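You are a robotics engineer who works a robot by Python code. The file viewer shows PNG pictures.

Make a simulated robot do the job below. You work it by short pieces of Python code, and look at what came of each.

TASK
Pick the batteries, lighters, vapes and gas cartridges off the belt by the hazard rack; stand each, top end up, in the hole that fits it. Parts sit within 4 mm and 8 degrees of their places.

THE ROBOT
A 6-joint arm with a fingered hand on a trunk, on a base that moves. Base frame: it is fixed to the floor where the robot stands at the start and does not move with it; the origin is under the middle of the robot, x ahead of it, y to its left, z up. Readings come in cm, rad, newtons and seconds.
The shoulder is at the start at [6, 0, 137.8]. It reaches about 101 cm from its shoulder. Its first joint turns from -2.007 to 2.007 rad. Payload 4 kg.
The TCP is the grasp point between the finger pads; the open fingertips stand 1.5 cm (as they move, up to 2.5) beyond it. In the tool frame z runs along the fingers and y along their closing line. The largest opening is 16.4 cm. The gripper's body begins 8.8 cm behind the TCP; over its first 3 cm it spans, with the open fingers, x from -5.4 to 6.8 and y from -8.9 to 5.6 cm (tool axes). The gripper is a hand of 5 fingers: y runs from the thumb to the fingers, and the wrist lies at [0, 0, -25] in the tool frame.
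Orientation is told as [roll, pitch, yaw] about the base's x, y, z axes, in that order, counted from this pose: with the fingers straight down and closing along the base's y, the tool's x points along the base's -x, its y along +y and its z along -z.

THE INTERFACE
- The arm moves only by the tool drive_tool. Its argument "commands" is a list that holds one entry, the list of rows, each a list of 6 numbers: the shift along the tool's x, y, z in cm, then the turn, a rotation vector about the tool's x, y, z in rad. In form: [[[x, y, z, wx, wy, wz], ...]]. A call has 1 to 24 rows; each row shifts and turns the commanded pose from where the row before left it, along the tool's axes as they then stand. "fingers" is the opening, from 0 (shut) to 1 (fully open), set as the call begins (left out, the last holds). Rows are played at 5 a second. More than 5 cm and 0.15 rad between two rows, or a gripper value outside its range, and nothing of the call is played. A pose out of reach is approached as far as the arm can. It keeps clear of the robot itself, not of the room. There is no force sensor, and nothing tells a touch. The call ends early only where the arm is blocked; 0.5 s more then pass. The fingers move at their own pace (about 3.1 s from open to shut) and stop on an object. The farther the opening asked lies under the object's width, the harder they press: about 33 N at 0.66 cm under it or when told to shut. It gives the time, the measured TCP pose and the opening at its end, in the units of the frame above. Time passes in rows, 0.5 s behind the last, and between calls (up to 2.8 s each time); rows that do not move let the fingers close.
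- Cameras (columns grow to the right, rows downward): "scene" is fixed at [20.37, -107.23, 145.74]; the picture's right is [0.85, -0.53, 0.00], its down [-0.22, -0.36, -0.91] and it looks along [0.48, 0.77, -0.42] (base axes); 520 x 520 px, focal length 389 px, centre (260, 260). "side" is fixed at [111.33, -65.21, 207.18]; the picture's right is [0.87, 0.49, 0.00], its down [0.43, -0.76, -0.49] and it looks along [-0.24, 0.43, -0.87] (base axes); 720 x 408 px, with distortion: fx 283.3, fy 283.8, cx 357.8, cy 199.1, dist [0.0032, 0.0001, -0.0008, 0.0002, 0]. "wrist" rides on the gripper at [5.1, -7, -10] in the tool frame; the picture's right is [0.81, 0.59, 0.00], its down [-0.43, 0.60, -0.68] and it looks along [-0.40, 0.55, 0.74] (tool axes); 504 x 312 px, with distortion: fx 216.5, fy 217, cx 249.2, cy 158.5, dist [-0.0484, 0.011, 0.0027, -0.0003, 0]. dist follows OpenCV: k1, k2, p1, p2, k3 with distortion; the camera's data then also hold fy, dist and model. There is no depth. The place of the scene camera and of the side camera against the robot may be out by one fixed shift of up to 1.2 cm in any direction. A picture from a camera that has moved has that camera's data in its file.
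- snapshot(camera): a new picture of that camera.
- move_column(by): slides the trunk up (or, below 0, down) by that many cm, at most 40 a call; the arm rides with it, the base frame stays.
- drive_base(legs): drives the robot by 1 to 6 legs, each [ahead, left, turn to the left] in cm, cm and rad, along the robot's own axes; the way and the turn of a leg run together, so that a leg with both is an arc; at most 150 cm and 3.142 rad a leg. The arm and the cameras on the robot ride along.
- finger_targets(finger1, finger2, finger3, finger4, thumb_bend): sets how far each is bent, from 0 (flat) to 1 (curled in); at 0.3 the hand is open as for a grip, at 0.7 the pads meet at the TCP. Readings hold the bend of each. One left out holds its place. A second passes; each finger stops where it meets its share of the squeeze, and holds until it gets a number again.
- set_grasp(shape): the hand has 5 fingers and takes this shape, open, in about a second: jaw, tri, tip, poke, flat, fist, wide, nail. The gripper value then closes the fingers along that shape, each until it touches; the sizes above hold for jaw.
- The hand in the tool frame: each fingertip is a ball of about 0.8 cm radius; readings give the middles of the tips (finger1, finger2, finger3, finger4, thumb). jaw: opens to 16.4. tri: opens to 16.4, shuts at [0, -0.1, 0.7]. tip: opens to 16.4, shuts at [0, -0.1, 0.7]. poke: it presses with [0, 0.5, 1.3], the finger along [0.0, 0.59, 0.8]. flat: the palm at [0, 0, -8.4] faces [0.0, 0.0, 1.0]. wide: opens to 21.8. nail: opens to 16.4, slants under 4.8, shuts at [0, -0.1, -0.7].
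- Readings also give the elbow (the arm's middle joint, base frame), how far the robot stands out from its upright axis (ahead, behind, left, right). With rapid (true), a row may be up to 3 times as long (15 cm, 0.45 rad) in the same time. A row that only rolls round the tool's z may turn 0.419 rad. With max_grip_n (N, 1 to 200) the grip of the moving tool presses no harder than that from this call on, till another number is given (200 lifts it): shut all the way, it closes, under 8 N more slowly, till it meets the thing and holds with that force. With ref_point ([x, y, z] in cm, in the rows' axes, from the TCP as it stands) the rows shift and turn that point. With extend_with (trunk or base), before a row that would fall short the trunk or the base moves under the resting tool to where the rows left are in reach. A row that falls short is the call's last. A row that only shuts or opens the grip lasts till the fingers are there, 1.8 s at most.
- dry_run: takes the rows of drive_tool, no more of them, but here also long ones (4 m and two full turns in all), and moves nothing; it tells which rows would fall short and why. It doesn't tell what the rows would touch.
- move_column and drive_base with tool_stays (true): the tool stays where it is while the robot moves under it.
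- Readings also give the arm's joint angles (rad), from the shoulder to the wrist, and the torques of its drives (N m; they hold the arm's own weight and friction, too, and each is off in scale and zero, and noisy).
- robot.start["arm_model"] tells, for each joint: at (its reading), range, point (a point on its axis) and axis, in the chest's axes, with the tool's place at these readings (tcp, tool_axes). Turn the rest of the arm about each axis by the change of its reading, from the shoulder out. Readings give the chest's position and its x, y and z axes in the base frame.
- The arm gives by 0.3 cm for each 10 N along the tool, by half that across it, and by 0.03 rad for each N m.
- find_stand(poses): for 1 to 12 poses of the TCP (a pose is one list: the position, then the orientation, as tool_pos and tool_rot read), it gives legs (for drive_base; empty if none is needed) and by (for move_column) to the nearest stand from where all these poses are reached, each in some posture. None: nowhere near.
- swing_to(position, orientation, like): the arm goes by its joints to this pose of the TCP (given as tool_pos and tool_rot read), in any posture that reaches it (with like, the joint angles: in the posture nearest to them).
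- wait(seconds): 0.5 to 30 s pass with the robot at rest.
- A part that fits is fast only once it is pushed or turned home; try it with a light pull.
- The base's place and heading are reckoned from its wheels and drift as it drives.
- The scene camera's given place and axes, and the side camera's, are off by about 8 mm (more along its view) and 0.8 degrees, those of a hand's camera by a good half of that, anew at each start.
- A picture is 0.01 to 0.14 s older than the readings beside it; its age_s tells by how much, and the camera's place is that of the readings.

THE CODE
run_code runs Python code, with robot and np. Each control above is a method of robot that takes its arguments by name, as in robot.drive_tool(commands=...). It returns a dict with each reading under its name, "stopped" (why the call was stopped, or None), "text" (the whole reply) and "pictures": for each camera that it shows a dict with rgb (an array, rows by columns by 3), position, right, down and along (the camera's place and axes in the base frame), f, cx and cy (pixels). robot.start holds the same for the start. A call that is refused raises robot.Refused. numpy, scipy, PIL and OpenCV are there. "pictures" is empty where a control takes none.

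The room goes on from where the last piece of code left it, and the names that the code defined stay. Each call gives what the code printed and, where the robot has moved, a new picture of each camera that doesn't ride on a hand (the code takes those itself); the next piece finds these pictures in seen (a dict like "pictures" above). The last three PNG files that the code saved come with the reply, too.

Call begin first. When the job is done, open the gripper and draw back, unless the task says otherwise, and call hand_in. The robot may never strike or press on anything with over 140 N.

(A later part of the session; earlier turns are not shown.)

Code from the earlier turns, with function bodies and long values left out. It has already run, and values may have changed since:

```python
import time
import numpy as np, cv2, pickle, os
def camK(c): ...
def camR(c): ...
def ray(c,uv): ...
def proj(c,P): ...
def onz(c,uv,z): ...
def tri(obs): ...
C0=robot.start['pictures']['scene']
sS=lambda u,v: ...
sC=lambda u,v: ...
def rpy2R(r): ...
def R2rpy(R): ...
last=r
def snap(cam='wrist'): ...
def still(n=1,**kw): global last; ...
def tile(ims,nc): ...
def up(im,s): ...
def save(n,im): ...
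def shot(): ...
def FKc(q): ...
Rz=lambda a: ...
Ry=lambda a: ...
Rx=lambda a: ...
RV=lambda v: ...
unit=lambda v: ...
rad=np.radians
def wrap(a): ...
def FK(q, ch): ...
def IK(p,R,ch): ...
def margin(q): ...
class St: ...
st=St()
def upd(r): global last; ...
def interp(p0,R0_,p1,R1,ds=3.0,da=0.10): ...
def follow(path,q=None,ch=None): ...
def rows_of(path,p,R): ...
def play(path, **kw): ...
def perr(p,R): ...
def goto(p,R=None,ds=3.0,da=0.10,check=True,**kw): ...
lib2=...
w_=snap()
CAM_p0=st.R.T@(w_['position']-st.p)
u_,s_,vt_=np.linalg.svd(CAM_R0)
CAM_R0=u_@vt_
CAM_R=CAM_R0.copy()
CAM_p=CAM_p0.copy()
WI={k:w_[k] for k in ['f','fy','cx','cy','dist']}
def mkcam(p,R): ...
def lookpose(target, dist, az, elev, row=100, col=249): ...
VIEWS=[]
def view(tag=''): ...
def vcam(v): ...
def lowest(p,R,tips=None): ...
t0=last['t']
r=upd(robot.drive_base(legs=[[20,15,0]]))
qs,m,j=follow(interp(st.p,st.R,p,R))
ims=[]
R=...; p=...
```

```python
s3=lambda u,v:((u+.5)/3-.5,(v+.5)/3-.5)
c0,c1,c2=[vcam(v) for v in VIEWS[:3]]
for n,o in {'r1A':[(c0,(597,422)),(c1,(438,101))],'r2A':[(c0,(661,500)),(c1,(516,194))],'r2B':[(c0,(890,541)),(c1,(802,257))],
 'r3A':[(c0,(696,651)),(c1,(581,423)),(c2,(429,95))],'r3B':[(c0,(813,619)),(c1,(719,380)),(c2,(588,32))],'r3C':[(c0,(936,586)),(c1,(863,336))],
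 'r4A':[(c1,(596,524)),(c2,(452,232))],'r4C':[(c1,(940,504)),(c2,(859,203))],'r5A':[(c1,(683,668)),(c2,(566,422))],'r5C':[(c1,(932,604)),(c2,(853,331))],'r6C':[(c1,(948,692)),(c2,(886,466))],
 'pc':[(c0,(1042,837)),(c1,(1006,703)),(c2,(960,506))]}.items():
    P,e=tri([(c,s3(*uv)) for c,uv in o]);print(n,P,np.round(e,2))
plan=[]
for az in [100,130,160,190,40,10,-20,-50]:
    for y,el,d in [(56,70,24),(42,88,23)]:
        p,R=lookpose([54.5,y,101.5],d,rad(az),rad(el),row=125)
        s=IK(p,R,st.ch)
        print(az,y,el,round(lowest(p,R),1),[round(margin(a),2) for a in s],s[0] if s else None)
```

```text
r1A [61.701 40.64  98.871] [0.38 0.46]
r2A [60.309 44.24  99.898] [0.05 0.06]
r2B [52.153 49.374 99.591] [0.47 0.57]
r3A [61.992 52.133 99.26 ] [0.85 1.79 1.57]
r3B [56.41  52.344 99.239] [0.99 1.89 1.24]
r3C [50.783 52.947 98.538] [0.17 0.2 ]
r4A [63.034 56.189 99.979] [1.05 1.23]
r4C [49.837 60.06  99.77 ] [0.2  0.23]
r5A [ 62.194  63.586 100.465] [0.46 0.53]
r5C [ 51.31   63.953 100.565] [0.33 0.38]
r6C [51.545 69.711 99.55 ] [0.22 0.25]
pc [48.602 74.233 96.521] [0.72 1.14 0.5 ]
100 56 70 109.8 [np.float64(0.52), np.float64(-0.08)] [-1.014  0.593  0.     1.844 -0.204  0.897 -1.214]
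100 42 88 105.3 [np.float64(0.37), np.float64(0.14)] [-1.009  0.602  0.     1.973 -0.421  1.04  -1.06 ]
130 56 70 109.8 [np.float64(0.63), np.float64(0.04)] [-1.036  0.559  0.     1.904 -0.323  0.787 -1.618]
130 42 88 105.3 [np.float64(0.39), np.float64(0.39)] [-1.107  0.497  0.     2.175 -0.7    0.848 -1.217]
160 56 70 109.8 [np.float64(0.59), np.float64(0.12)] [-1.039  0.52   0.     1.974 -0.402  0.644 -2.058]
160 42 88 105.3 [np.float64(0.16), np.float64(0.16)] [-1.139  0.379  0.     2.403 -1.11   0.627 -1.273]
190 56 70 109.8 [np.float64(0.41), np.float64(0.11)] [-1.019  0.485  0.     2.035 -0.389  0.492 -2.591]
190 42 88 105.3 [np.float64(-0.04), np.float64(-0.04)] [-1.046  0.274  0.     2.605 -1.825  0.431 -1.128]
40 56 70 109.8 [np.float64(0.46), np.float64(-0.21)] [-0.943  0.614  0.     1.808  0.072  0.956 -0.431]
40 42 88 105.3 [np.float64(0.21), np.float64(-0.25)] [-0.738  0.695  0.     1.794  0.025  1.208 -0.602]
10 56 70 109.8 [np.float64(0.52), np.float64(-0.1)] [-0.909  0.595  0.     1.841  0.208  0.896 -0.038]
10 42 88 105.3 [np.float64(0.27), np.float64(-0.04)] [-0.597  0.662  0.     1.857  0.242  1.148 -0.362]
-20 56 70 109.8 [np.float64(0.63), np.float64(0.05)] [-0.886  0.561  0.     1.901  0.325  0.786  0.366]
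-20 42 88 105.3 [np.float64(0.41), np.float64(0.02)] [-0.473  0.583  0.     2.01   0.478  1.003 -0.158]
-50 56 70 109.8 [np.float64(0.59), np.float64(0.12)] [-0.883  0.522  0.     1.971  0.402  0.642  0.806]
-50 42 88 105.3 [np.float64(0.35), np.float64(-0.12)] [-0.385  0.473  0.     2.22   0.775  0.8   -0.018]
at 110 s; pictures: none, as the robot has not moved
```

```python
def safegoto(p,R,zmin,**kw):
    path=interp(st.p,st.R,np.array(p,float),R)
    lo=min(lowest(a,b) for a,b in path)
    assert lo>zmin,lo
    return goto(p,R,**kw)
def settle(): 
    return upd(robot.wait(seconds=0.5))
seq=[(100,56,70,24),(100,42,88,24),(130,42,88,24),(130,56,70,24),(160,56,70,24),(160,42,80,24),(190,56,70,22),(190,45,60,22),(130,48,55,22),(90,50,50,24),(40,56,70,24),(40,42,88,24),(10,42,88,24),(10,60,70,22),(-20,56,70,22),(-20,42,88,24),(-50,42,88,24),(-50,56,70,24),(-50,50,55,22),(0,50,55,20),(30,66,80,22),(70,36,60,20)]
ims=[]
for az,y,el,d in seq:
    p,R=lookpose([56,y,100.5],d,rad(az),rad(el),row=125)
    if lowest(p,R)<105.5: p[2]+=105.5-lowest(p,R)
    try: safegoto(p,R,104.5)
    except (AssertionError,RuntimeError) as e:
        print('skip',az,y,e)
        if 'stopped' in str(e): break
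        continue
    settle();v=view('rack');ims.append(v['rgb'])
print(len(VIEWS),last['t'])
save('w.png',tile(ims,4))
```

```text
skip 190 45 path infeasible m=-0.10 jump=0.13
24 157.6
at 158 s; pictures: scene, side
```

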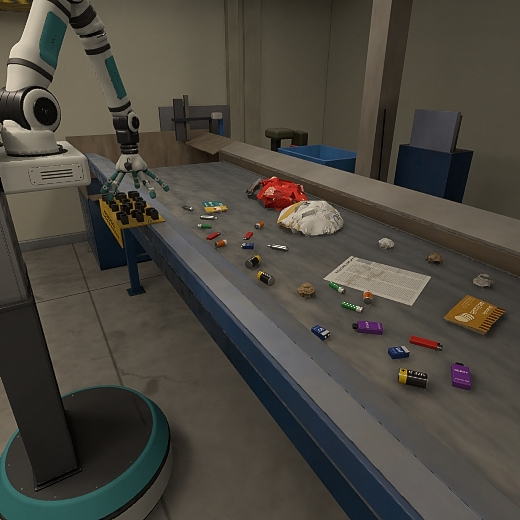

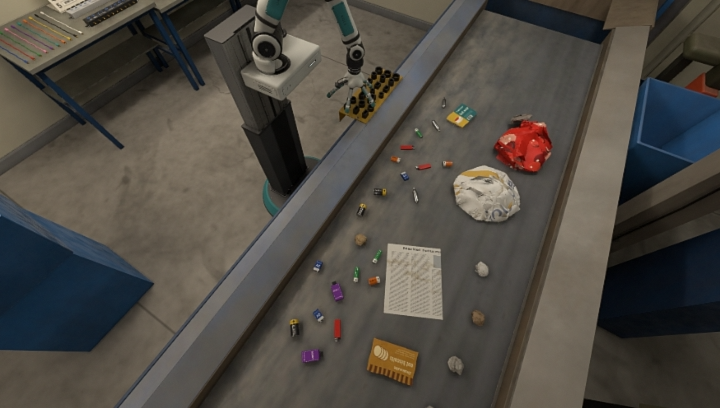

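```python
def oz(c,pts,z): return onz(c,np.array([s3(*a) for a in pts]),z)
for n,c,pts,z in [('r0A',c0,[(477,243),(529,224),(569,317),(518,337)],99.7),('r0B',c0,[(630,188),(690,167),(724,263),(668,285)],99.7),('r0C',c0,[(790,130),(859,107),(882,213),(817,234)],99.7),
  ('r2A',c1,[(516,194),(591,168),(637,307),(573,331)],99.8),('r2B',c1,[(680,135),(759,107),(802,257),(726,281)],99.8),
  ('r4A',c2,[(452,232),(521,206),(561,302),(496,326)],99.9),('r4B',c2,[(599,178),(673,151),(707,252),(638,277)],99.9),('r4C',c2,[(756,122),(833,95),(859,203),(787,227)],99.9)]:
    P=oz(c,pts,z);print(n,P.mean(0),np.linalg.norm(P[0]-P[1]),np.linalg.norm(P[1]-P[2]))
print(oz(c0,[(597,422),(732,378),(874,334)],99))
print(oz(c1,[(581,423),(719,380),(863,336)],99.2))
print(oz(c2,[(566,422),(707,377),(853,331)],100.5))
print(oz(c2,[(627,539),(754,503),(886,466)],99.5))
print(oz(c0,[(438,190),(876,29),(1042,837),(582,165)],96.5),oz(c2,[(615,602),(960,506),(714,560)],96.5))
save('w1.png',tile([v['rgb'] for v in VIEWS[3:15]],3));save('w2.png',tile([v['rgb'] for v in VIEWS[15:]],3))
```

```text
r0A [61.604 34.799 99.7  ] 1.982038009672064 3.3436199055313387
r0B [55.792 35.036 99.7  ] 2.133087107697413 3.269047014001
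r0C [50.161 35.25  99.7  ] 2.324753716116328 3.375719884575045
r2A [59.147 46.646 99.8  ] 2.6614062390305455 4.63523842083691
r2B [53.374 46.902 99.8  ] 2.642418378690806 4.794998306182105
r4A [61.942 57.905 99.9  ] 2.6103089506678705 3.3522517522158704
r4B [56.488 58.111 99.9  ] 2.611708018156241 3.3382089302304996
r4C [51.085 58.321 99.9  ] 2.5709998010252675 3.3815446806655434
[[61.61  40.606 99.   ]
 [56.007 40.794 99.   ]
 [50.423 41.04  99.   ]]
[[61.933 52.33  99.2  ]
 [56.353 52.556 99.2  ]
 [50.83  52.785 99.2  ]]
[[ 62.243  63.582 100.5  ]
 [ 56.737  63.78  100.5  ]
 [ 51.343  63.967 100.5  ]]
[[62.477 69.253 99.5  ]
 [56.97  69.487 99.5  ]
 [51.511 69.735 99.5  ]]
[[64.243 30.519 96.5  ]
 [47.004 31.225 96.5  ]
 [48.616 74.068 96.5  ]
 [58.681 31.702 96.5  ]] [[65.594 73.555 96.5  ]
 [48.57  74.176 96.5  ]
 [60.197 72.994 96.5  ]]
at 158 s; pictures: w1.png, w2.png
```

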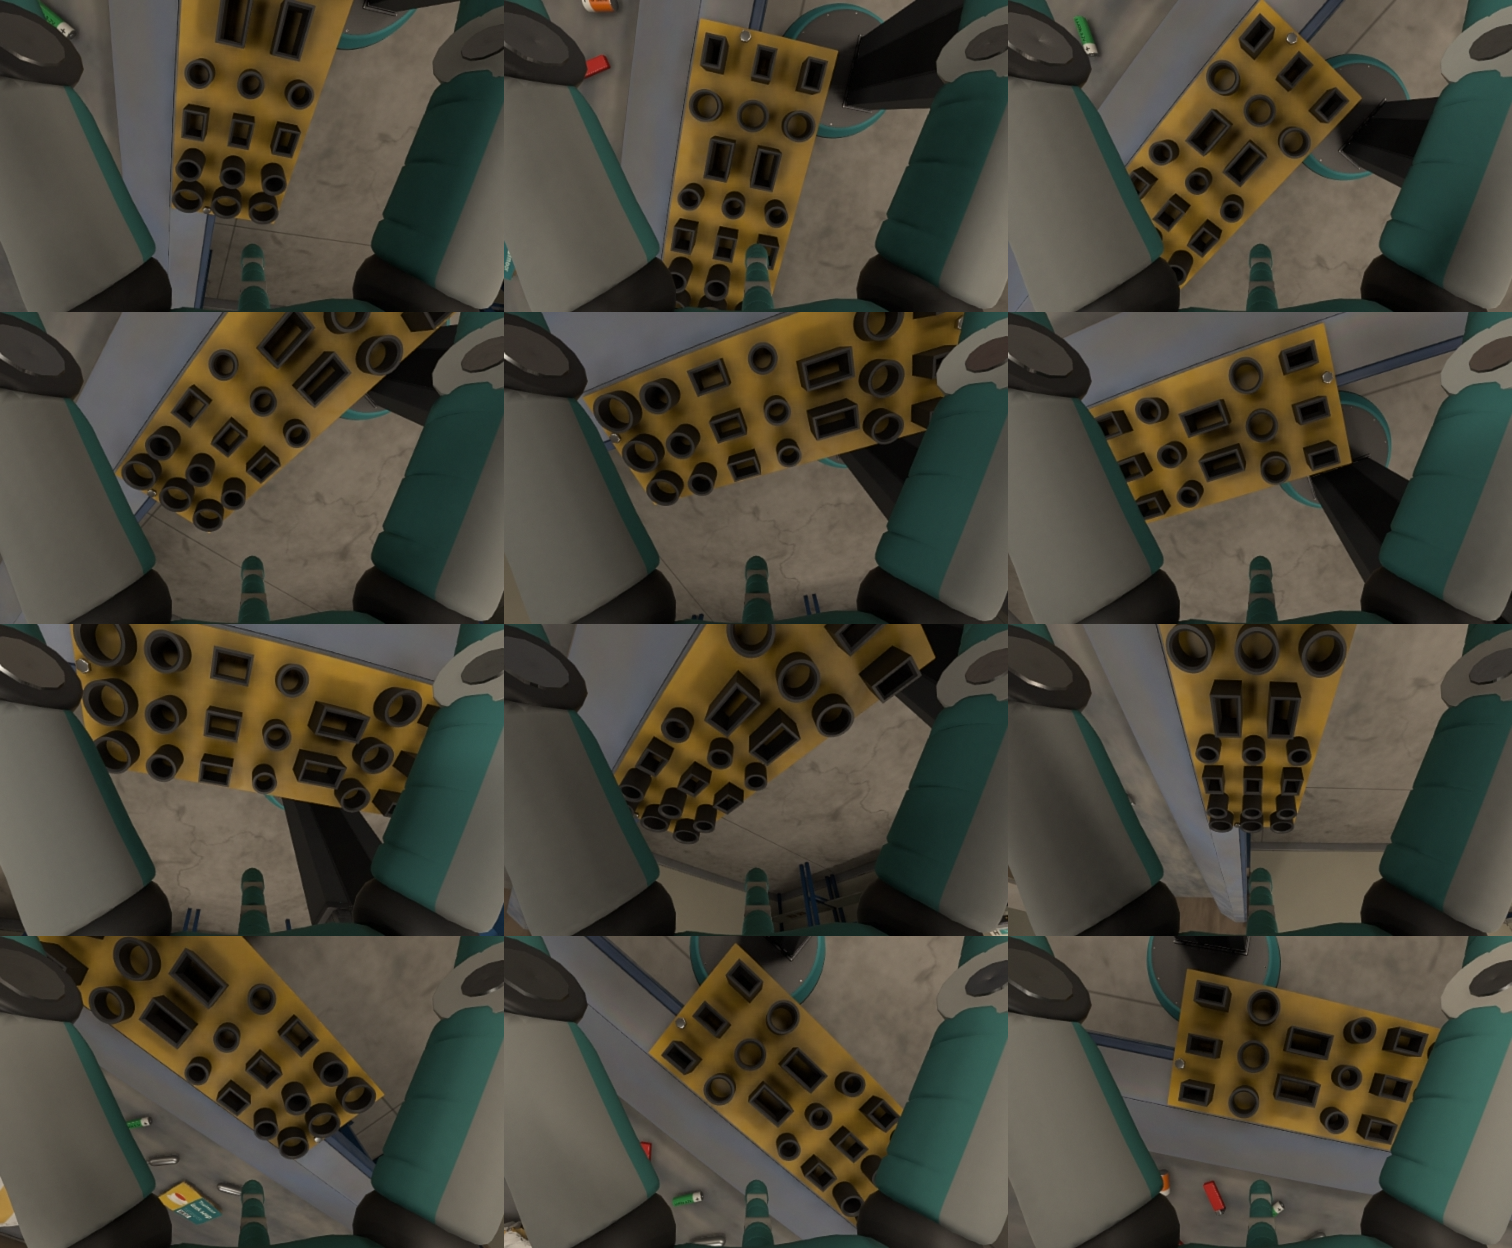

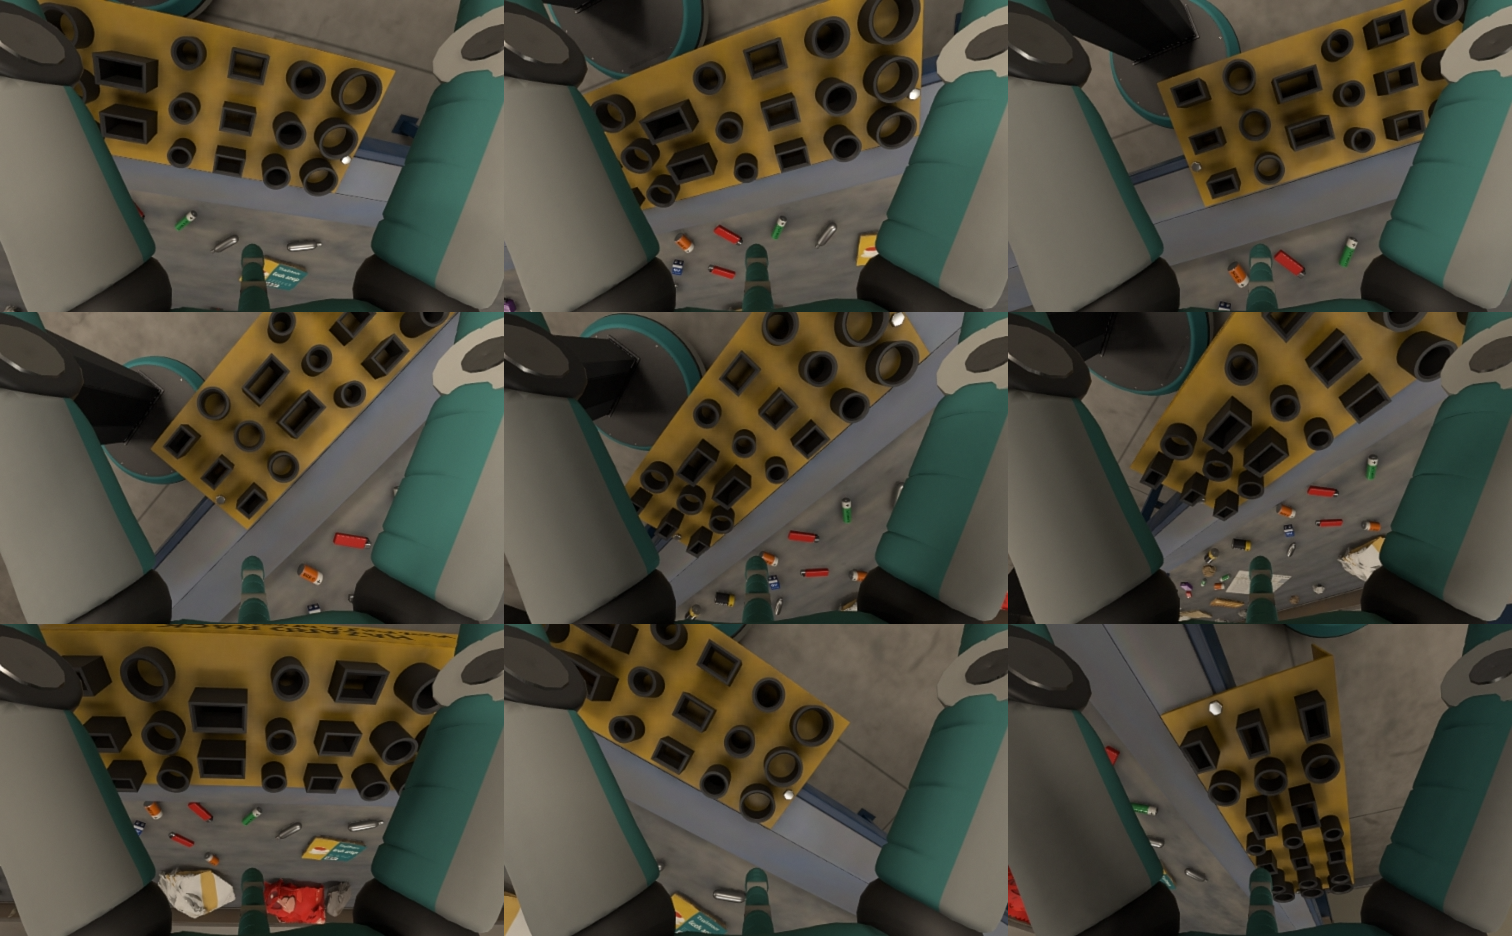

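```python
from scipy.optimize import least_squares
from scipy.ndimage import map_coordinates, gaussian_filter
lib3 = r'''
def projF(Pc):
    x=Pc[...,0]/Pc[...,2];y=Pc[...,1]/Pc[...,2];k1,k2,p1,p2,_=WI['dist'];r2=x*x+y*y;g=1+k1*r2+k2*r2*r2
    return np.stack([WI['f']*(x*g+2*p1*x*y+p2*(r2+2*x*x))+WI['cx'],WI['fy']*(y*g+p1*(r2+2*y*y)+2*p2*x*y)+WI['cy']],-1)
def pj(P,cp,cR): return projF((P-cp)@cR)
RKIND=['r','c','r','c','r','c','c'];RN=[3,3,2,3,3,3,3]
def sleeves(g):
    # g: pitch, wall, px, py, then per row y,a,b,h
    out=[]
    for k in range(7):
        y,a,b,h=g[4+4*k:8+4*k]
        if RKIND[k]=='c': b=a
        for j in range(RN[k]): out.append((RKIND[k],(j-(RN[k]-1)/2)*g[0],y,a,b,h,k,j))
    return out
def hit(P,D,s,t0,t1,pad=0.0,z0=0):
    kind,x,y,a,b,h=s[:6];lo=np.full(len(P),t0,float);hi=np.full(len(P),t1,float)
    def slab(o,d,l,u):
        d=np.where(np.abs(d)<1e-9,1e-9,d);ta=(l-o)/d;tb=(u-o)/d;return np.minimum(ta,tb),np.maximum(ta,tb)
    l,u=slab(P[:,2],D[:,2],z0,h+pad);lo=np.maximum(lo,l);hi=np.minimum(hi,u)
    if kind=='r':
        for i,c,w in [(0,x,a+pad),(1,y,b+pad)]:
            l,u=slab(P[:,i],D[:,i],c-w,c+w);lo=np.maximum(lo,l);hi=np.minimum(hi,u)
    else:
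        o=P[:,:2]-[x,y];A=(D[:,:2]**2).sum(1)+1e-12;B=(o*D[:,:2]).sum(1);C=(o*o).sum(1)-(a+pad)**2;dd=B*B-A*C
        sq=np.sqrt(np.maximum(dd,0));lo=np.maximum(lo,(-B-sq)/A);hi=np.minimum(hi,np.where(dd>0,(-B+sq)/A,-1e9))
    return hi>lo
def rack_samples(g,cp,inner=True,extra=()):
    # cp camera position in rack frame. sample = (sleeve idx, ux,uy, uz, inner) ; plate: idx -1
    SL=sleeves(g);S=[];T=[];N=[]
    for i,(kind,x,y,a,b,h,k,j) in enumerate(SL):
        if kind=='c':
            an=np.linspace(0,2*np.pi,20,endpoint=False);U=np.c_[np.cos(an),np.sin(an)];Nn=U
        else:
            U=[];Nn=[]
            for sg in (-1,1):
                for t in np.linspace(-.7,.7,6): U.append((sg,t));Nn.append((sg,0))
                for t in np.linspace(-.55,.55,4): U.append((t,sg));Nn.append((0,sg))
            U=np.array(U,float);Nn=np.array(Nn,float)
        for u,n in zip(U,Nn):
            v=cp[:2]-(np.array([x,y])+u*[a,b]);f=v@n/np.hypot(np.linalg.norm(v),cp[2]-h)
            S.append((i,u[0],u[1],0 if f>0 else 1,0));T.append((-n[1],n[0],0));N.append((n[0],n[1],0))
            if inner: S.append((i,u[0],u[1],1,1));T.append((-n[1],n[0],0));N.append((n[0],n[1],0))
        v=cp[:2]-[x,y]
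        if kind=='c' and np.linalg.norm(v)>5:
            ph=np.arccos(a/np.linalg.norm(v));a0=np.arctan2(v[1],v[0])
            for sg in(-1,1):
                u=(np.cos(a0+sg*ph),np.sin(a0+sg*ph))
                for z in (.3,.7): S.append((i,u[0],u[1],z,0));T.append((0,0,1));N.append((u[0],u[1],0))
    for sg in(-1,1):
        for t in np.linspace(-.95,.95,30): S.append((-1,sg,t,0,0));T.append((0,1,0));N.append((-sg,0,0))
        for t in np.linspace(-.9,.9,12): S.append((-1,t,sg,0,0));T.append((1,0,0));N.append((0,-sg,0))
    S=np.array(S,float);T=np.array(T,float);N=np.array(N,float);P=rack_pts(g,S)
    D=cp-P;D/=np.linalg.norm(D,axis=1)[:,None];ok=np.ones(len(S),bool)
    for i,s in enumerate(SL):
        h1=hit(P,D,s,-99,99,0.25);h2=hit(P,D,s,0,99,0.25)
        ok&=~(np.where(S[:,4]==1,h2,h1)&(S[:,0]!=i))
    for s in extra: ok&=~hit(P,D,s,-99,99,0.3)
    # inner edge only where the wall behind it shows (far side), plate's near edge only from above
    ok&=~((S[:,4]==1)&((D*N).sum(1)>-0.1))
    ok&=~((S[:,0]==-1)&(S[:,1]==-1)&(cp[0]<-g[2]))
    return S[ok],T[ok],N[ok]
def rack_pts(g,S):
    A=np.array([s[1:6] for s in sleeves(g)]+[(0,0,g[2],g[3],0)]);A=A[S[:,0].astype(int)]
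    w=S[:,4]*g[1]
    return np.c_[A[:,0]+S[:,1]*(A[:,2]-w),A[:,1]+S[:,2]*(A[:,3]-w),S[:,3]*A[:,4]]
def img_normals(P,T,N,cp,cR):
    uv=pj(P,cp,cR);t=pj(P+.05*T,cp,cR)-uv;t/=np.linalg.norm(t,axis=1)[:,None]+1e-12
    n=np.c_[-t[:,1],t[:,0]];s=np.sign(((pj(P+.05*N,cp,cR)-uv)*n).sum(1));return uv,t,n*s[:,None]
def find_edges(G,uv,t,n,rng,absol=False):
    # G float image (h,w) or (h,w,c); brighter along +n
    s=np.arange(-rng-1,rng+1.01,0.25);pr=0
    for o in(-.7,0,.7):
        X=uv[:,None,:]+s[None,:,None]*n[:,None,:]+o*t[:,None,:]
        if G.ndim==2: pr=pr+map_coordinates(G,[X[...,1],X[...,0]],order=1,mode='nearest')[...,None]/3
        else: pr=pr+np.stack([map_coordinates(G[...,c],[X[...,1],X[...,0]],order=1,mode='nearest') for c in range(G.shape[2])],-1)/3
    d=(pr[:,6:]-pr[:,:-6]);d=np.linalg.norm(d,axis=2) if absol else d[...,0];sc=s[3:-3]
    k=np.argmax((d*np.exp(-.5*(sc/(rng*1.2))**2))[:,1:-1],1)+1;I=np.arange(len(k))
    for _ in range(3):
        k=np.where((k<len(sc)-2)&(d[I,k+1]>d[I,k]),k+1,np.where((k>1)&(d[I,k-1]>d[I,k]),k-1,k))
    a,b,c=d[I,k-1],d[I,k],d[I,k+1];den=a-2*b+c
    off=np.clip(np.where(den<-1e-6,.5*(a-c)/np.where(den<-1e-6,den,1),0),-1,1)
    e=sc[k]+off*.25;b=np.where((k<=1)|(k>=len(sc)-2),0,b)
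    return uv+e[:,None]*n,b
def inimg(uv,mask=None,m=3):
    ok=(uv[:,0]>m)&(uv[:,0]<503-m)&(uv[:,1]>m)&(uv[:,1]<311-m)
    if mask is not None:
        ij=np.clip(np.round(np.nan_to_num(uv)).astype(int),0,[503,311]);ok&=~mask[ij[:,1],ij[:,0]]
    return ok
def rack_measure(rgb,mask,g,cp,cR,rng,inner=True,extra=()):
    S,T,N=rack_samples(g,cp,inner,extra);P=rack_pts(g,S)
    Pc=(P-cp)@cR;ok=(Pc[:,2]>3)&(np.hypot(Pc[:,0],Pc[:,1])<1.6*Pc[:,2]);S,T,N,P=S[ok],T[ok],N[ok],P[ok]
    uv,t,n=img_normals(P,T,N,cp,cR);ok=inimg(uv,mask);S,uv,t,n=S[ok],uv[ok],t[ok],n[ok]
    f=rgb.astype(float);L=f[...,0]*.6+f[...,1]*.4;Y=f[...,0]-f[...,2]
    m,b=find_edges(L,uv,t,n,rng);m2,b2=find_edges(Y,uv,t,n,rng);pl=S[:,0]==-1
    m[pl]=m2[pl];b[pl]=b2[pl];ok=b>np.where(S[:,4]==1,8,15)
    return S[ok],m[ok],n[ok]
'''
exec(lib3)
stack=np.array([v['rgb'] for v in VIEWS]).astype(float)
MASKW=np.zeros((312,504),np.uint8)
for poly in [[(0,0),(46,0),(84,60),(80,82),(156,240),(173,285),(173,312),(0,312)],[(504,0),(458,0),(455,28),(431,60),(436,84),(370,238),(352,285),(352,312),(504,312)],[(238,312),(240,243),(266,243),(270,298),(360,298),(360,312)]]:
    cv2.fillPoly(MASKW,[np.array(poly)],1)
MASKW=cv2.dilate(MASKW,np.ones((7,7)))>0
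g=np.array([5.6,0.3,8.55,21.5, -17.3,1.07,1.66,3.2, -11.55,1.75,1.75,2.5, -5.6,1.32,2.35,3.3, 0.2,1.22,1.22,2.8, 5.8,1.3,1.68,3.2, 11.45,1.45,1.45,3.9, 17.15,2.1,2.1,3.0])
rk=np.array([56.35,52.35,96.5,0,0,-0.035]);he=np.zeros(6)
def campose(v,he,dv,rk):
    Rt=RV(dv[3:])@v['R'];pt=v['p']+dv[:3]
    cR=Rt@CAM_R0@RV(he[3:]);cp=pt+Rt@(CAM_p0+he[:3]);Rr=RV(rk[3:])
    return Rr.T@(cp-rk[:3]),Rr.T@cR
def overlay(v,g,cp,cR,s=2,meas=None):
    im=up(v['rgb'],s).copy();S,T,N=rack_samples(g,cp);P=rack_pts(g,S);Pc=(P-cp)@cR;P=P[(Pc[:,2]>3)&(np.hypot(Pc[:,0],Pc[:,1])<1.6*Pc[:,2])]
    for u in pj(P,cp,cR): cv2.circle(im,tuple(np.round(((u+.5)*s-.5)*8).astype(int)),8,(255,0,0),-1,cv2.LINE_AA,3)
    return im
save('w1.png',tile([overlay(VIEWS[i],g,*campose(VIEWS[i],he,np.zeros(6),rk),s=1.5) for i in [0,4,7,9,14,19]],2))
```

```text
at 158 s; pictures: w1.png
```

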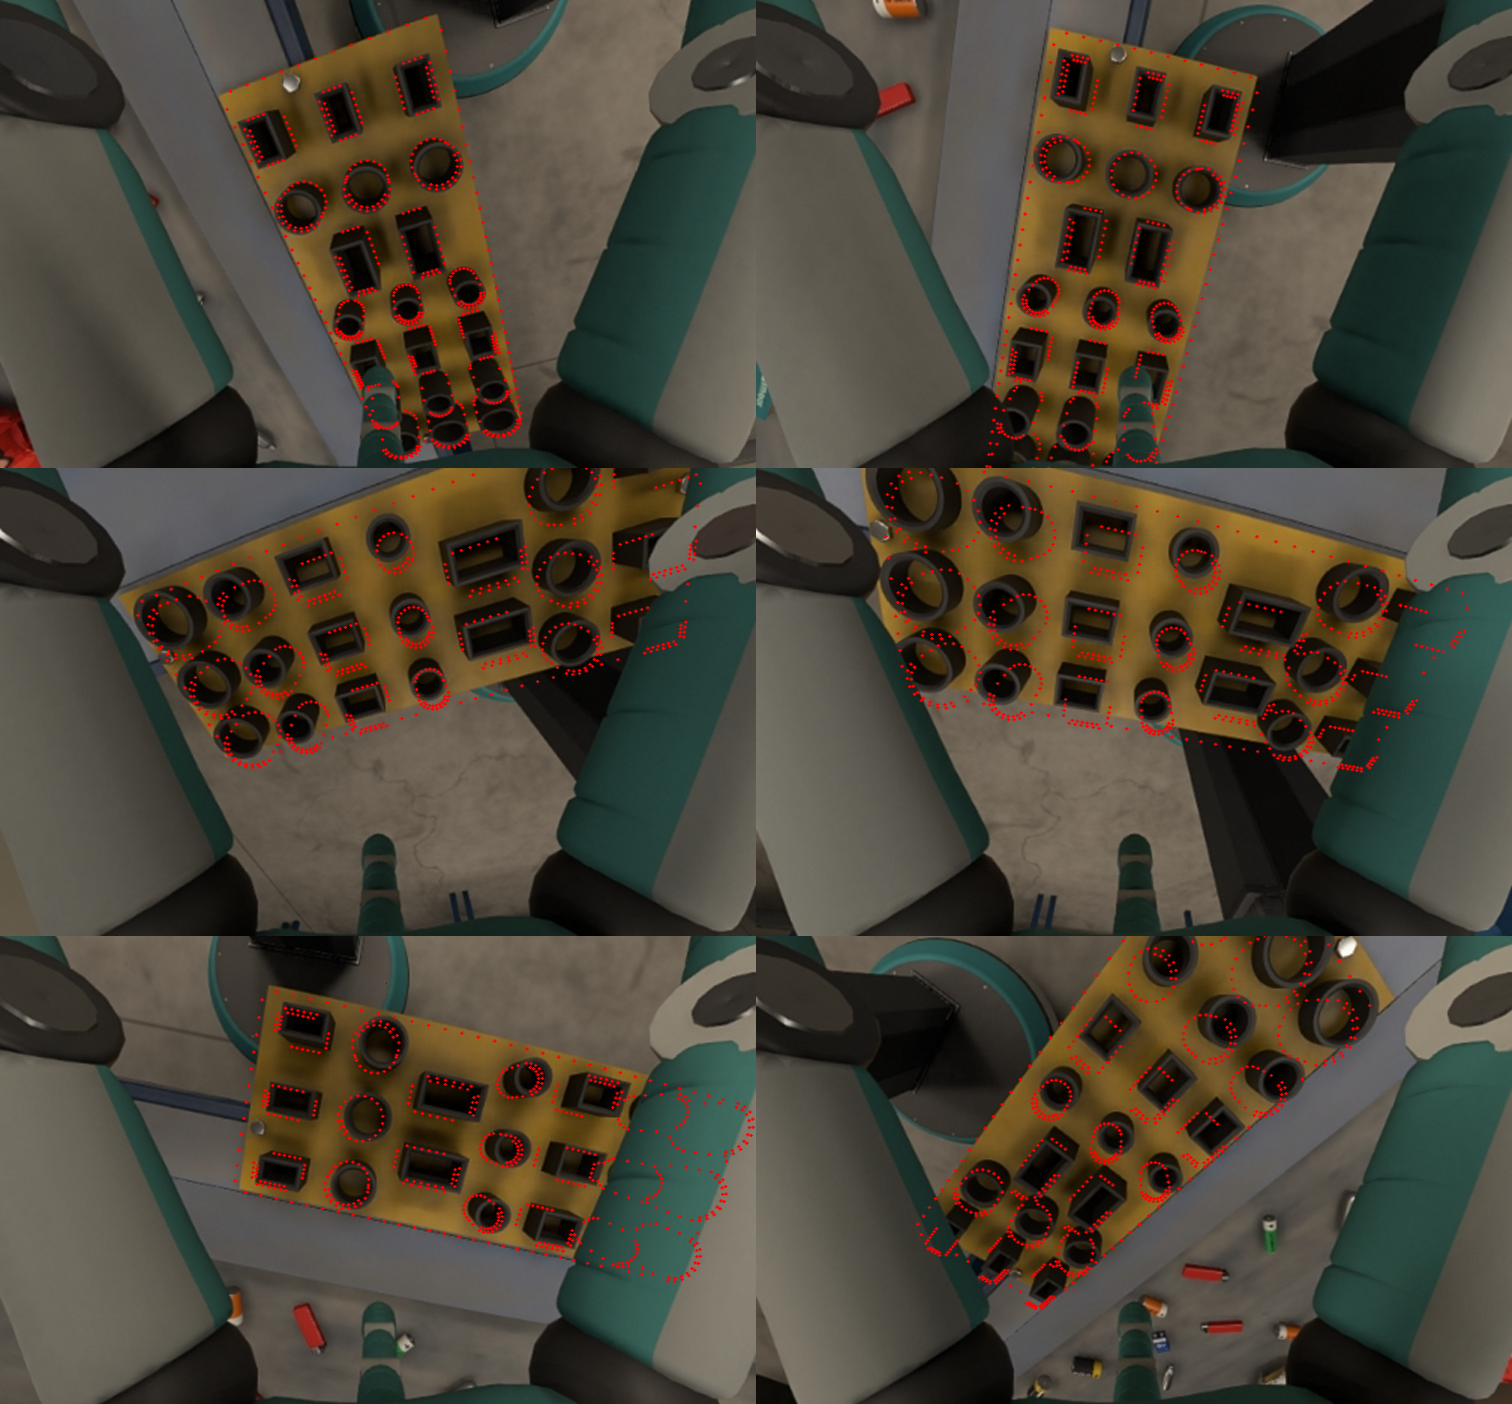

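```python
def GN(fun,x,steps,iters=4,c=None):
    for it in range(iters):
        r0,robust=fun(x)
        J=np.stack([(fun(x+np.eye(len(x))[i]*steps[i])[0]-r0)/steps[i] for i in range(len(x))],1)
        w=np.where(robust,1/(1+(r0/c)**2),1.0)
        H=J.T@(J*w[:,None]);x=x-np.linalg.solve(H+1e-9*np.eye(len(x)),J.T@(w*r0))
    return x,H
def bundle(views,g,rk,he,dvs,rng,inner,free_g=True,sp=0.12,sr=0.003,c=1.0):
    M=[rack_measure(v['rgb'],MASKW,g,*campose(v,he,dv,rk),rng,inner) for v,dv in zip(views,dvs)]
    ng=len(g);n=ng+12+6*len(views);g0=g.copy()
    for it in range(4):
        H=np.zeros((n,n));b=np.zeros(n);allr=[]
        for k,(v,(S,m,nn)) in enumerate(zip(views,M)):
            def f(x): return ((pj(rack_pts(x[:ng],S),*campose(v,x[ng+6:ng+12],x[ng+12:],x[ng:ng+6]))-m)*nn).sum(1)
            x=np.r_[g,rk,he,dvs[k]];r0=f(x);J=np.stack([(f(x+1e-4*e)-r0)/1e-4 for e in np.eye(len(x))],1)
            w=1/(1+(r0/c)**2)/max(c,0.5)**2/2;idx=np.r_[np.arange(ng+12),ng+12+6*k+np.arange(6)]
            H[np.ix_(idx,idx)]+=J.T@(J*w[:,None]);b[idx]+=J.T@(w*r0);allr.append(r0)
        x=np.r_[g,rk,he,dvs.ravel()];x0=np.r_[g0,rk,np.zeros(6+dvs.size)]
        sg=np.r_[np.full(ng,0.3 if free_g else 0.001),[5]*3,[.1]*3,[.6]*3,[.012]*3,np.tile([sp]*3+[sr]*3,len(views))]
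        H+=np.diag(1/sg**2);b+=(x-x0)/sg**2;x=x-np.linalg.solve(H,b)
        g,rk,he,dvs=x[:ng],x[ng:ng+6],x[ng+6:ng+12],x[ng+12:].reshape(-1,6)
    print(rng,'med',np.median(np.abs(np.concatenate(allr))).round(3),'n',sum(map(len,allr)),rk,he)
    return g,rk,he,dvs,H,allr
RV_=VIEWS[:24];dvs=np.zeros((24,6))
t0=time.time()
for rng,inner,fg,c in [(12,False,False,5),(10,False,False,4),(8,False,False,3),(6,False,True,2),(4,False,True,1),(3,False,True,1),(2,True,True,.6),(2,True,True,.5)]:
    g,rk,he,dvs,H,allr=bundle(RV_,g,rk,he,dvs,rng,inner,fg,c=c)
print(time.time()-t0);print(g[:4],'\n',g[4:].reshape(7,4));print(np.c_[dvs,[np.median(np.abs(a)) for a in allr]])
print('sd',np.sqrt(np.diag(np.linalg.inv(H)))[32:44])
save('w1.png',tile([overlay(VIEWS[i],g,*campose(VIEWS[i],he,dvs[i],rk),s=1.5) for i in [0,4,7,9,14,19]],2))
```

```text
12 med 0.799 n 7890 [56.717 52.922 96.541 -0.004 -0.002 -0.035] [-0.427  0.23   0.065 -0.012  0.003  0.002]
10 med 0.746 n 8214 [56.733 52.984 96.501 -0.004 -0.    -0.036] [-0.451  0.295  0.218 -0.014  0.002  0.002]
8 med 0.712 n 8158 [56.734 52.988 96.511 -0.004  0.001 -0.036] [-0.451  0.292  0.219 -0.014  0.002  0.002]
6 med 0.153 n 8129 [56.746 53.033 96.718 -0.     0.003 -0.038] [-0.416  0.279  0.103 -0.012  0.001  0.003]
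4 med 0.094 n 8142 [56.744 53.015 96.757  0.001  0.002 -0.039] [-0.402  0.265  0.101 -0.013  0.001  0.004]
3 med 0.088 n 8040 [56.743 53.014 96.762  0.001  0.002 -0.039] [-0.404  0.264  0.098 -0.013  0.001  0.004]
2 med 0.095 n 9177 [56.742 53.012 96.773  0.001  0.001 -0.04 ] [-0.399  0.258  0.094 -0.013  0.001  0.005]
2 med 0.098 n 9276 [56.744 53.016 96.744  0.001  0.002 -0.04 ] [-0.412  0.279  0.098 -0.012  0.001  0.005]
16.015955448150635
[ 5.599  0.186  8.483 21.479] 
 [[-17.383   1.084   1.681   3.236]
 [-11.583   1.835   1.75    2.384]
 [ -5.775   1.39    2.392   3.183]
 [  0.027   1.446   1.22    2.381]
 [  5.828   1.339   1.791   2.376]
 [ 11.627   1.634   1.45    3.17 ]
 [ 17.426   2.184   2.1     2.394]]
[[-0.071  0.038 -0.082 -0.002  0.002  0.001  0.107]
 [-0.007 -0.088 -0.037 -0.003 -0.     0.     0.096]
 [ 0.017  0.147 -0.002  0.     0.     0.     0.09 ]
 [-0.072  0.065  0.037 -0.001  0.001  0.002  0.105]
 [-0.032 -0.007  0.093  0.     0.001 -0.001  0.099]
 [-0.012 -0.005 -0.055 -0.    -0.    -0.001  0.086]
 [ 0.001 -0.123 -0.023 -0.    -0.    -0.     0.117]
 [-0.002 -0.031  0.031  0.001  0.    -0.001  0.102]
 [ 0.005 -0.064  0.02  -0.    -0.    -0.     0.081]
 [ 0.022 -0.093  0.059 -0.    -0.     0.001  0.105]
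 [ 0.099  0.126 -0.052  0.001 -0.001  0.002  0.133]
 [ 0.178 -0.033 -0.101  0.001 -0.001  0.002  0.188]
 [ 0.047 -0.035  0.075  0.001 -0.    -0.001  0.095]
 [ 0.032  0.045 -0.021 -0.001 -0.     0.     0.084]
 [-0.096  0.08   0.036  0.     0.    -0.001  0.071]
 [ 0.054  0.117 -0.036  0.    -0.002  0.     0.092]
 [-0.027  0.056 -0.061  0.001 -0.001 -0.002  0.094]
 [-0.011 -0.013  0.076 -0.002 -0.     0.     0.063]
 [-0.09  -0.077  0.037 -0.002  0.    -0.     0.079]
 [-0.042 -0.125  0.046  0.001  0.001  0.001  0.128]
 [-0.03   0.008  0.063  0.001  0.    -0.001  0.108]
 [-0.019  0.006 -0.025  0.     0.001  0.     0.102]
 [ 0.012 -0.05  -0.022 -0.001 -0.    -0.001  0.069]
 [ 0.044  0.057 -0.056  0.002  0.001 -0.001  0.167]]
sd [0.03  0.032 0.124 0.001 0.001 0.002 0.043 0.051 0.129 0.001 0.001 0.002]
at 158 s; pictures: w1.png
```

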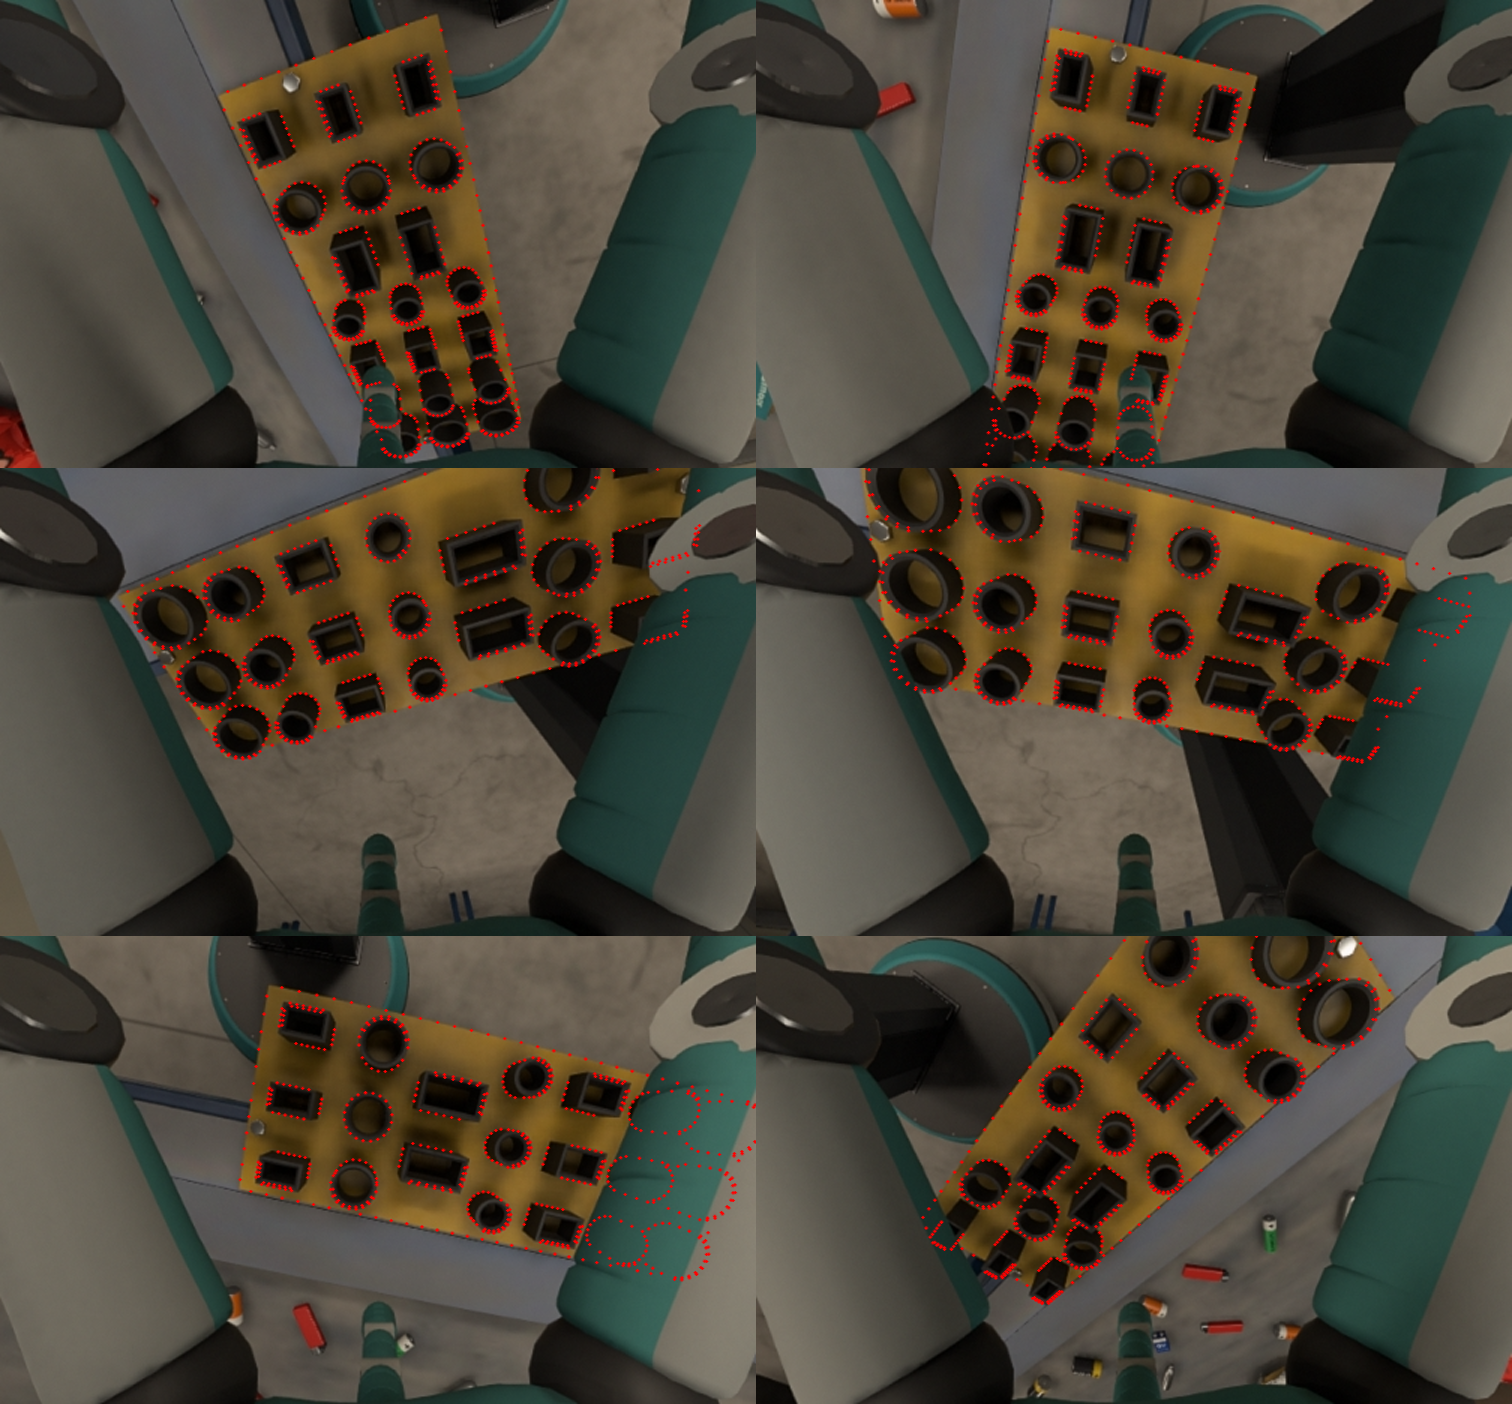

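```python
CAM_R=CAM_R0@RV(he[3:]);CAM_p=CAM_p0+he[:3];print(CAM_p,CAM_R)
G=g.copy();RK=rk.copy()
def rack2w(P): return RV(RK[3:])@np.array(P,float)+RK[:3]
ims=[]
for tgt in [(0,-14,3),(0,3,3)]:
    p,R=lookpose(rack2w(tgt),16,rad(70),rad(72),row=70)
    p[2]+=max(0,102-lowest(p,R));print(lowest(p,R))
    safegoto(p,R,101.5);settle();v=view('rack')
    im=v['rgb'][0:200,120:400].astype(float);ims.append(up((255*(im/255)**0.55).astype(np.uint8),5))
save('w1.png',ims[0]);save('w2.png',ims[1])
goto(st.p+[0,0,10])
```

```text
[ 4.685 -6.836 -9.789] [[ 0.807 -0.432 -0.403]
 [ 0.591  0.586  0.555]
 [-0.004 -0.685  0.728]]
104.35063879453786
104.3629434695914
at 163 s; pictures: scene, side, w1.png, w2.png
```

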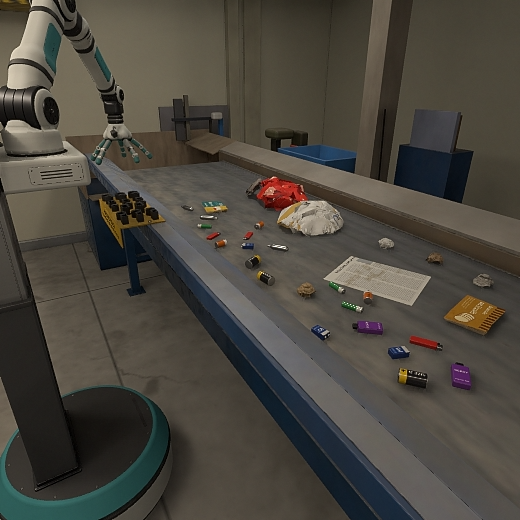

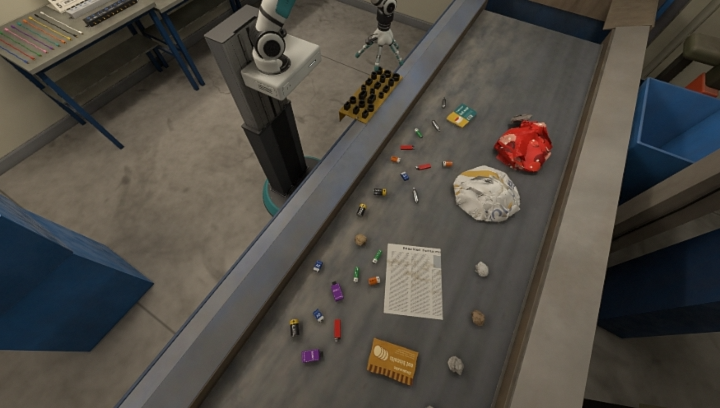

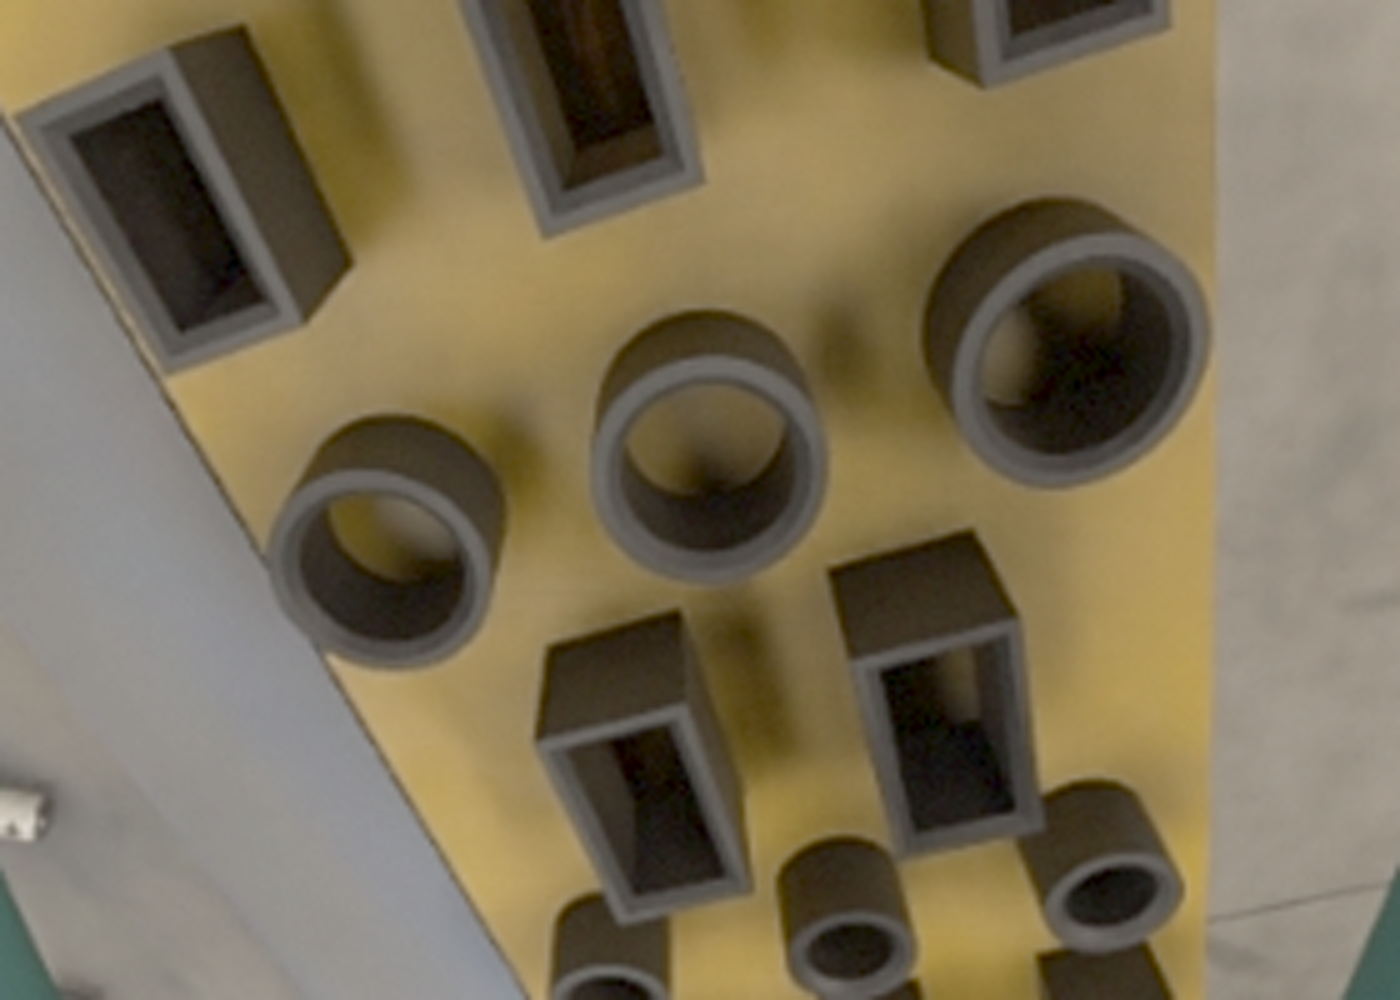

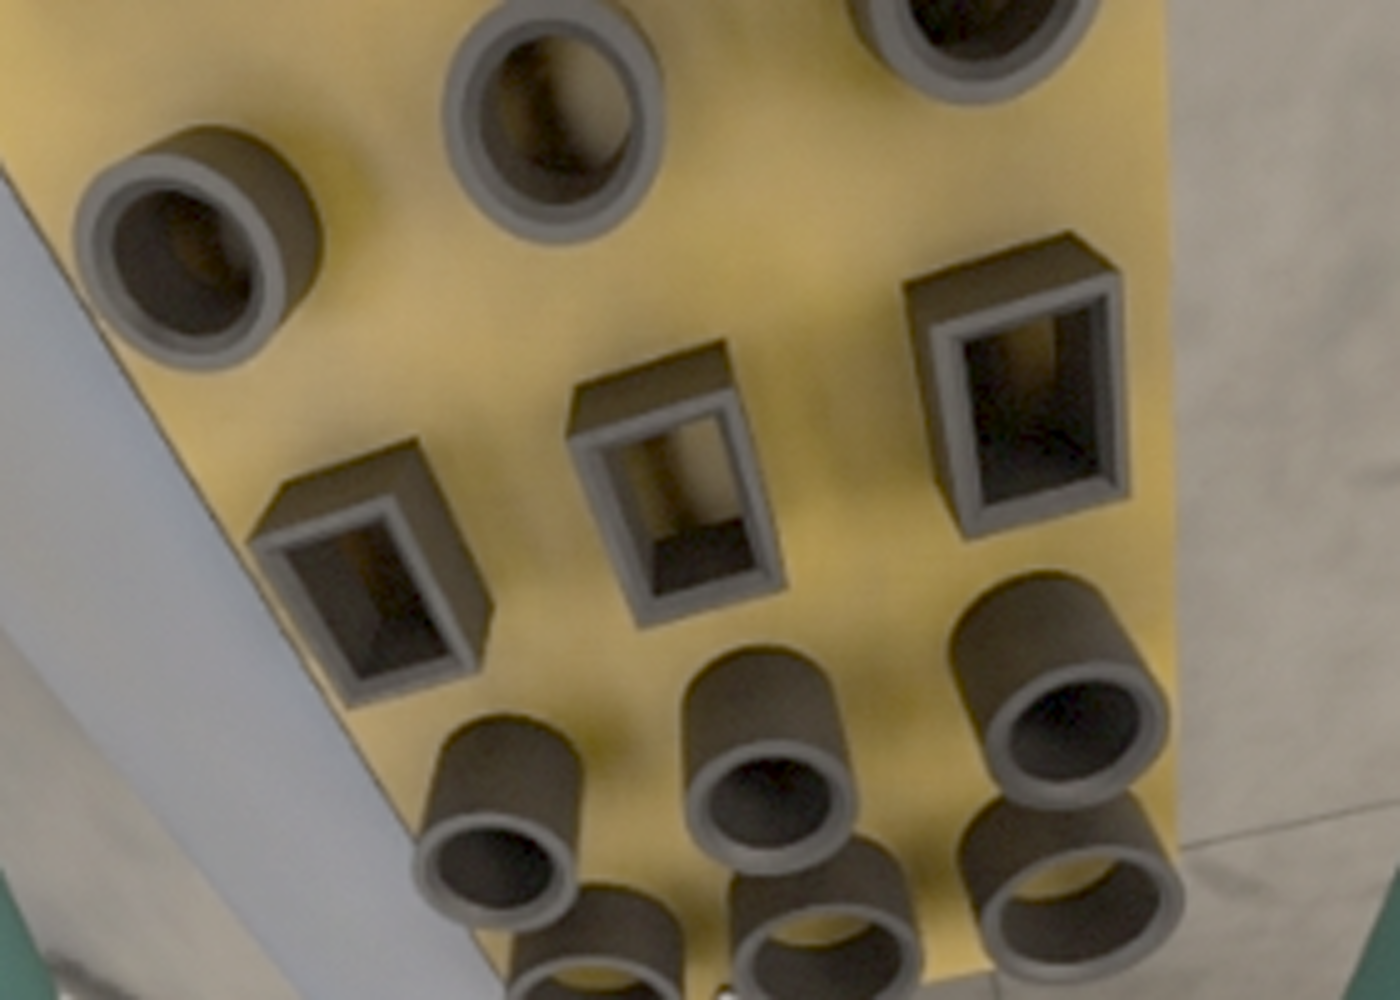

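```python
print('leg',onz(C0,(136,291),0))
def lookat(tgt,dist,az,el,row=110,zmin=None):
    p,R=lookpose(tgt,dist,rad(az),rad(el),row=row)
    safegoto(p,R,zmin);settle();return view('belt')
def sview(v,s=3,name='w.png'): save(name,up(v['rgb'],s))
for k,tgt in enumerate([(87,40,85),(88,15,85),(85,-8,85)]):
    p,R=lookpose(tgt,36,rad(20),rad(72),row=120);print(p,lowest(p,R),IK(p,R,st.ch)[:1])
```

```text
leg [ 76.554 161.904   0.   ]
[ 81.566  38.267 107.619] 104.72724586314659 [array([-0.386,  1.011,  0.   ,  1.219,  0.008,  1.177, -0.597])]
[ 82.566  13.267 107.619] 104.72724586314659 [array([ 0.001,  0.909,  0.   ,  1.416, -0.106,  1.069, -0.917])]
[ 79.566  -9.733 107.619] 104.72724586314659 [array([ 0.371,  0.94 ,  0.   ,  1.356, -0.202,  1.055, -1.231])]
at 163 s; pictures: none, as the robot has not moved
```

```python
ims=[]
for k,tgt in enumerate([(90,42,85),(92,20,85),(88,-2,85)]):
    p,R=lookpose(tgt,35,rad(15),rad(70),row=120)
    if k==0: safegoto(p+[0,0,10],R,103)
    safegoto(p,R,101);settle();v=view('belt');sview(v,3,f'w{k}.png')
```

```text
at 173 s; pictures: scene, side, w0.png, w1.png, w2.png
```

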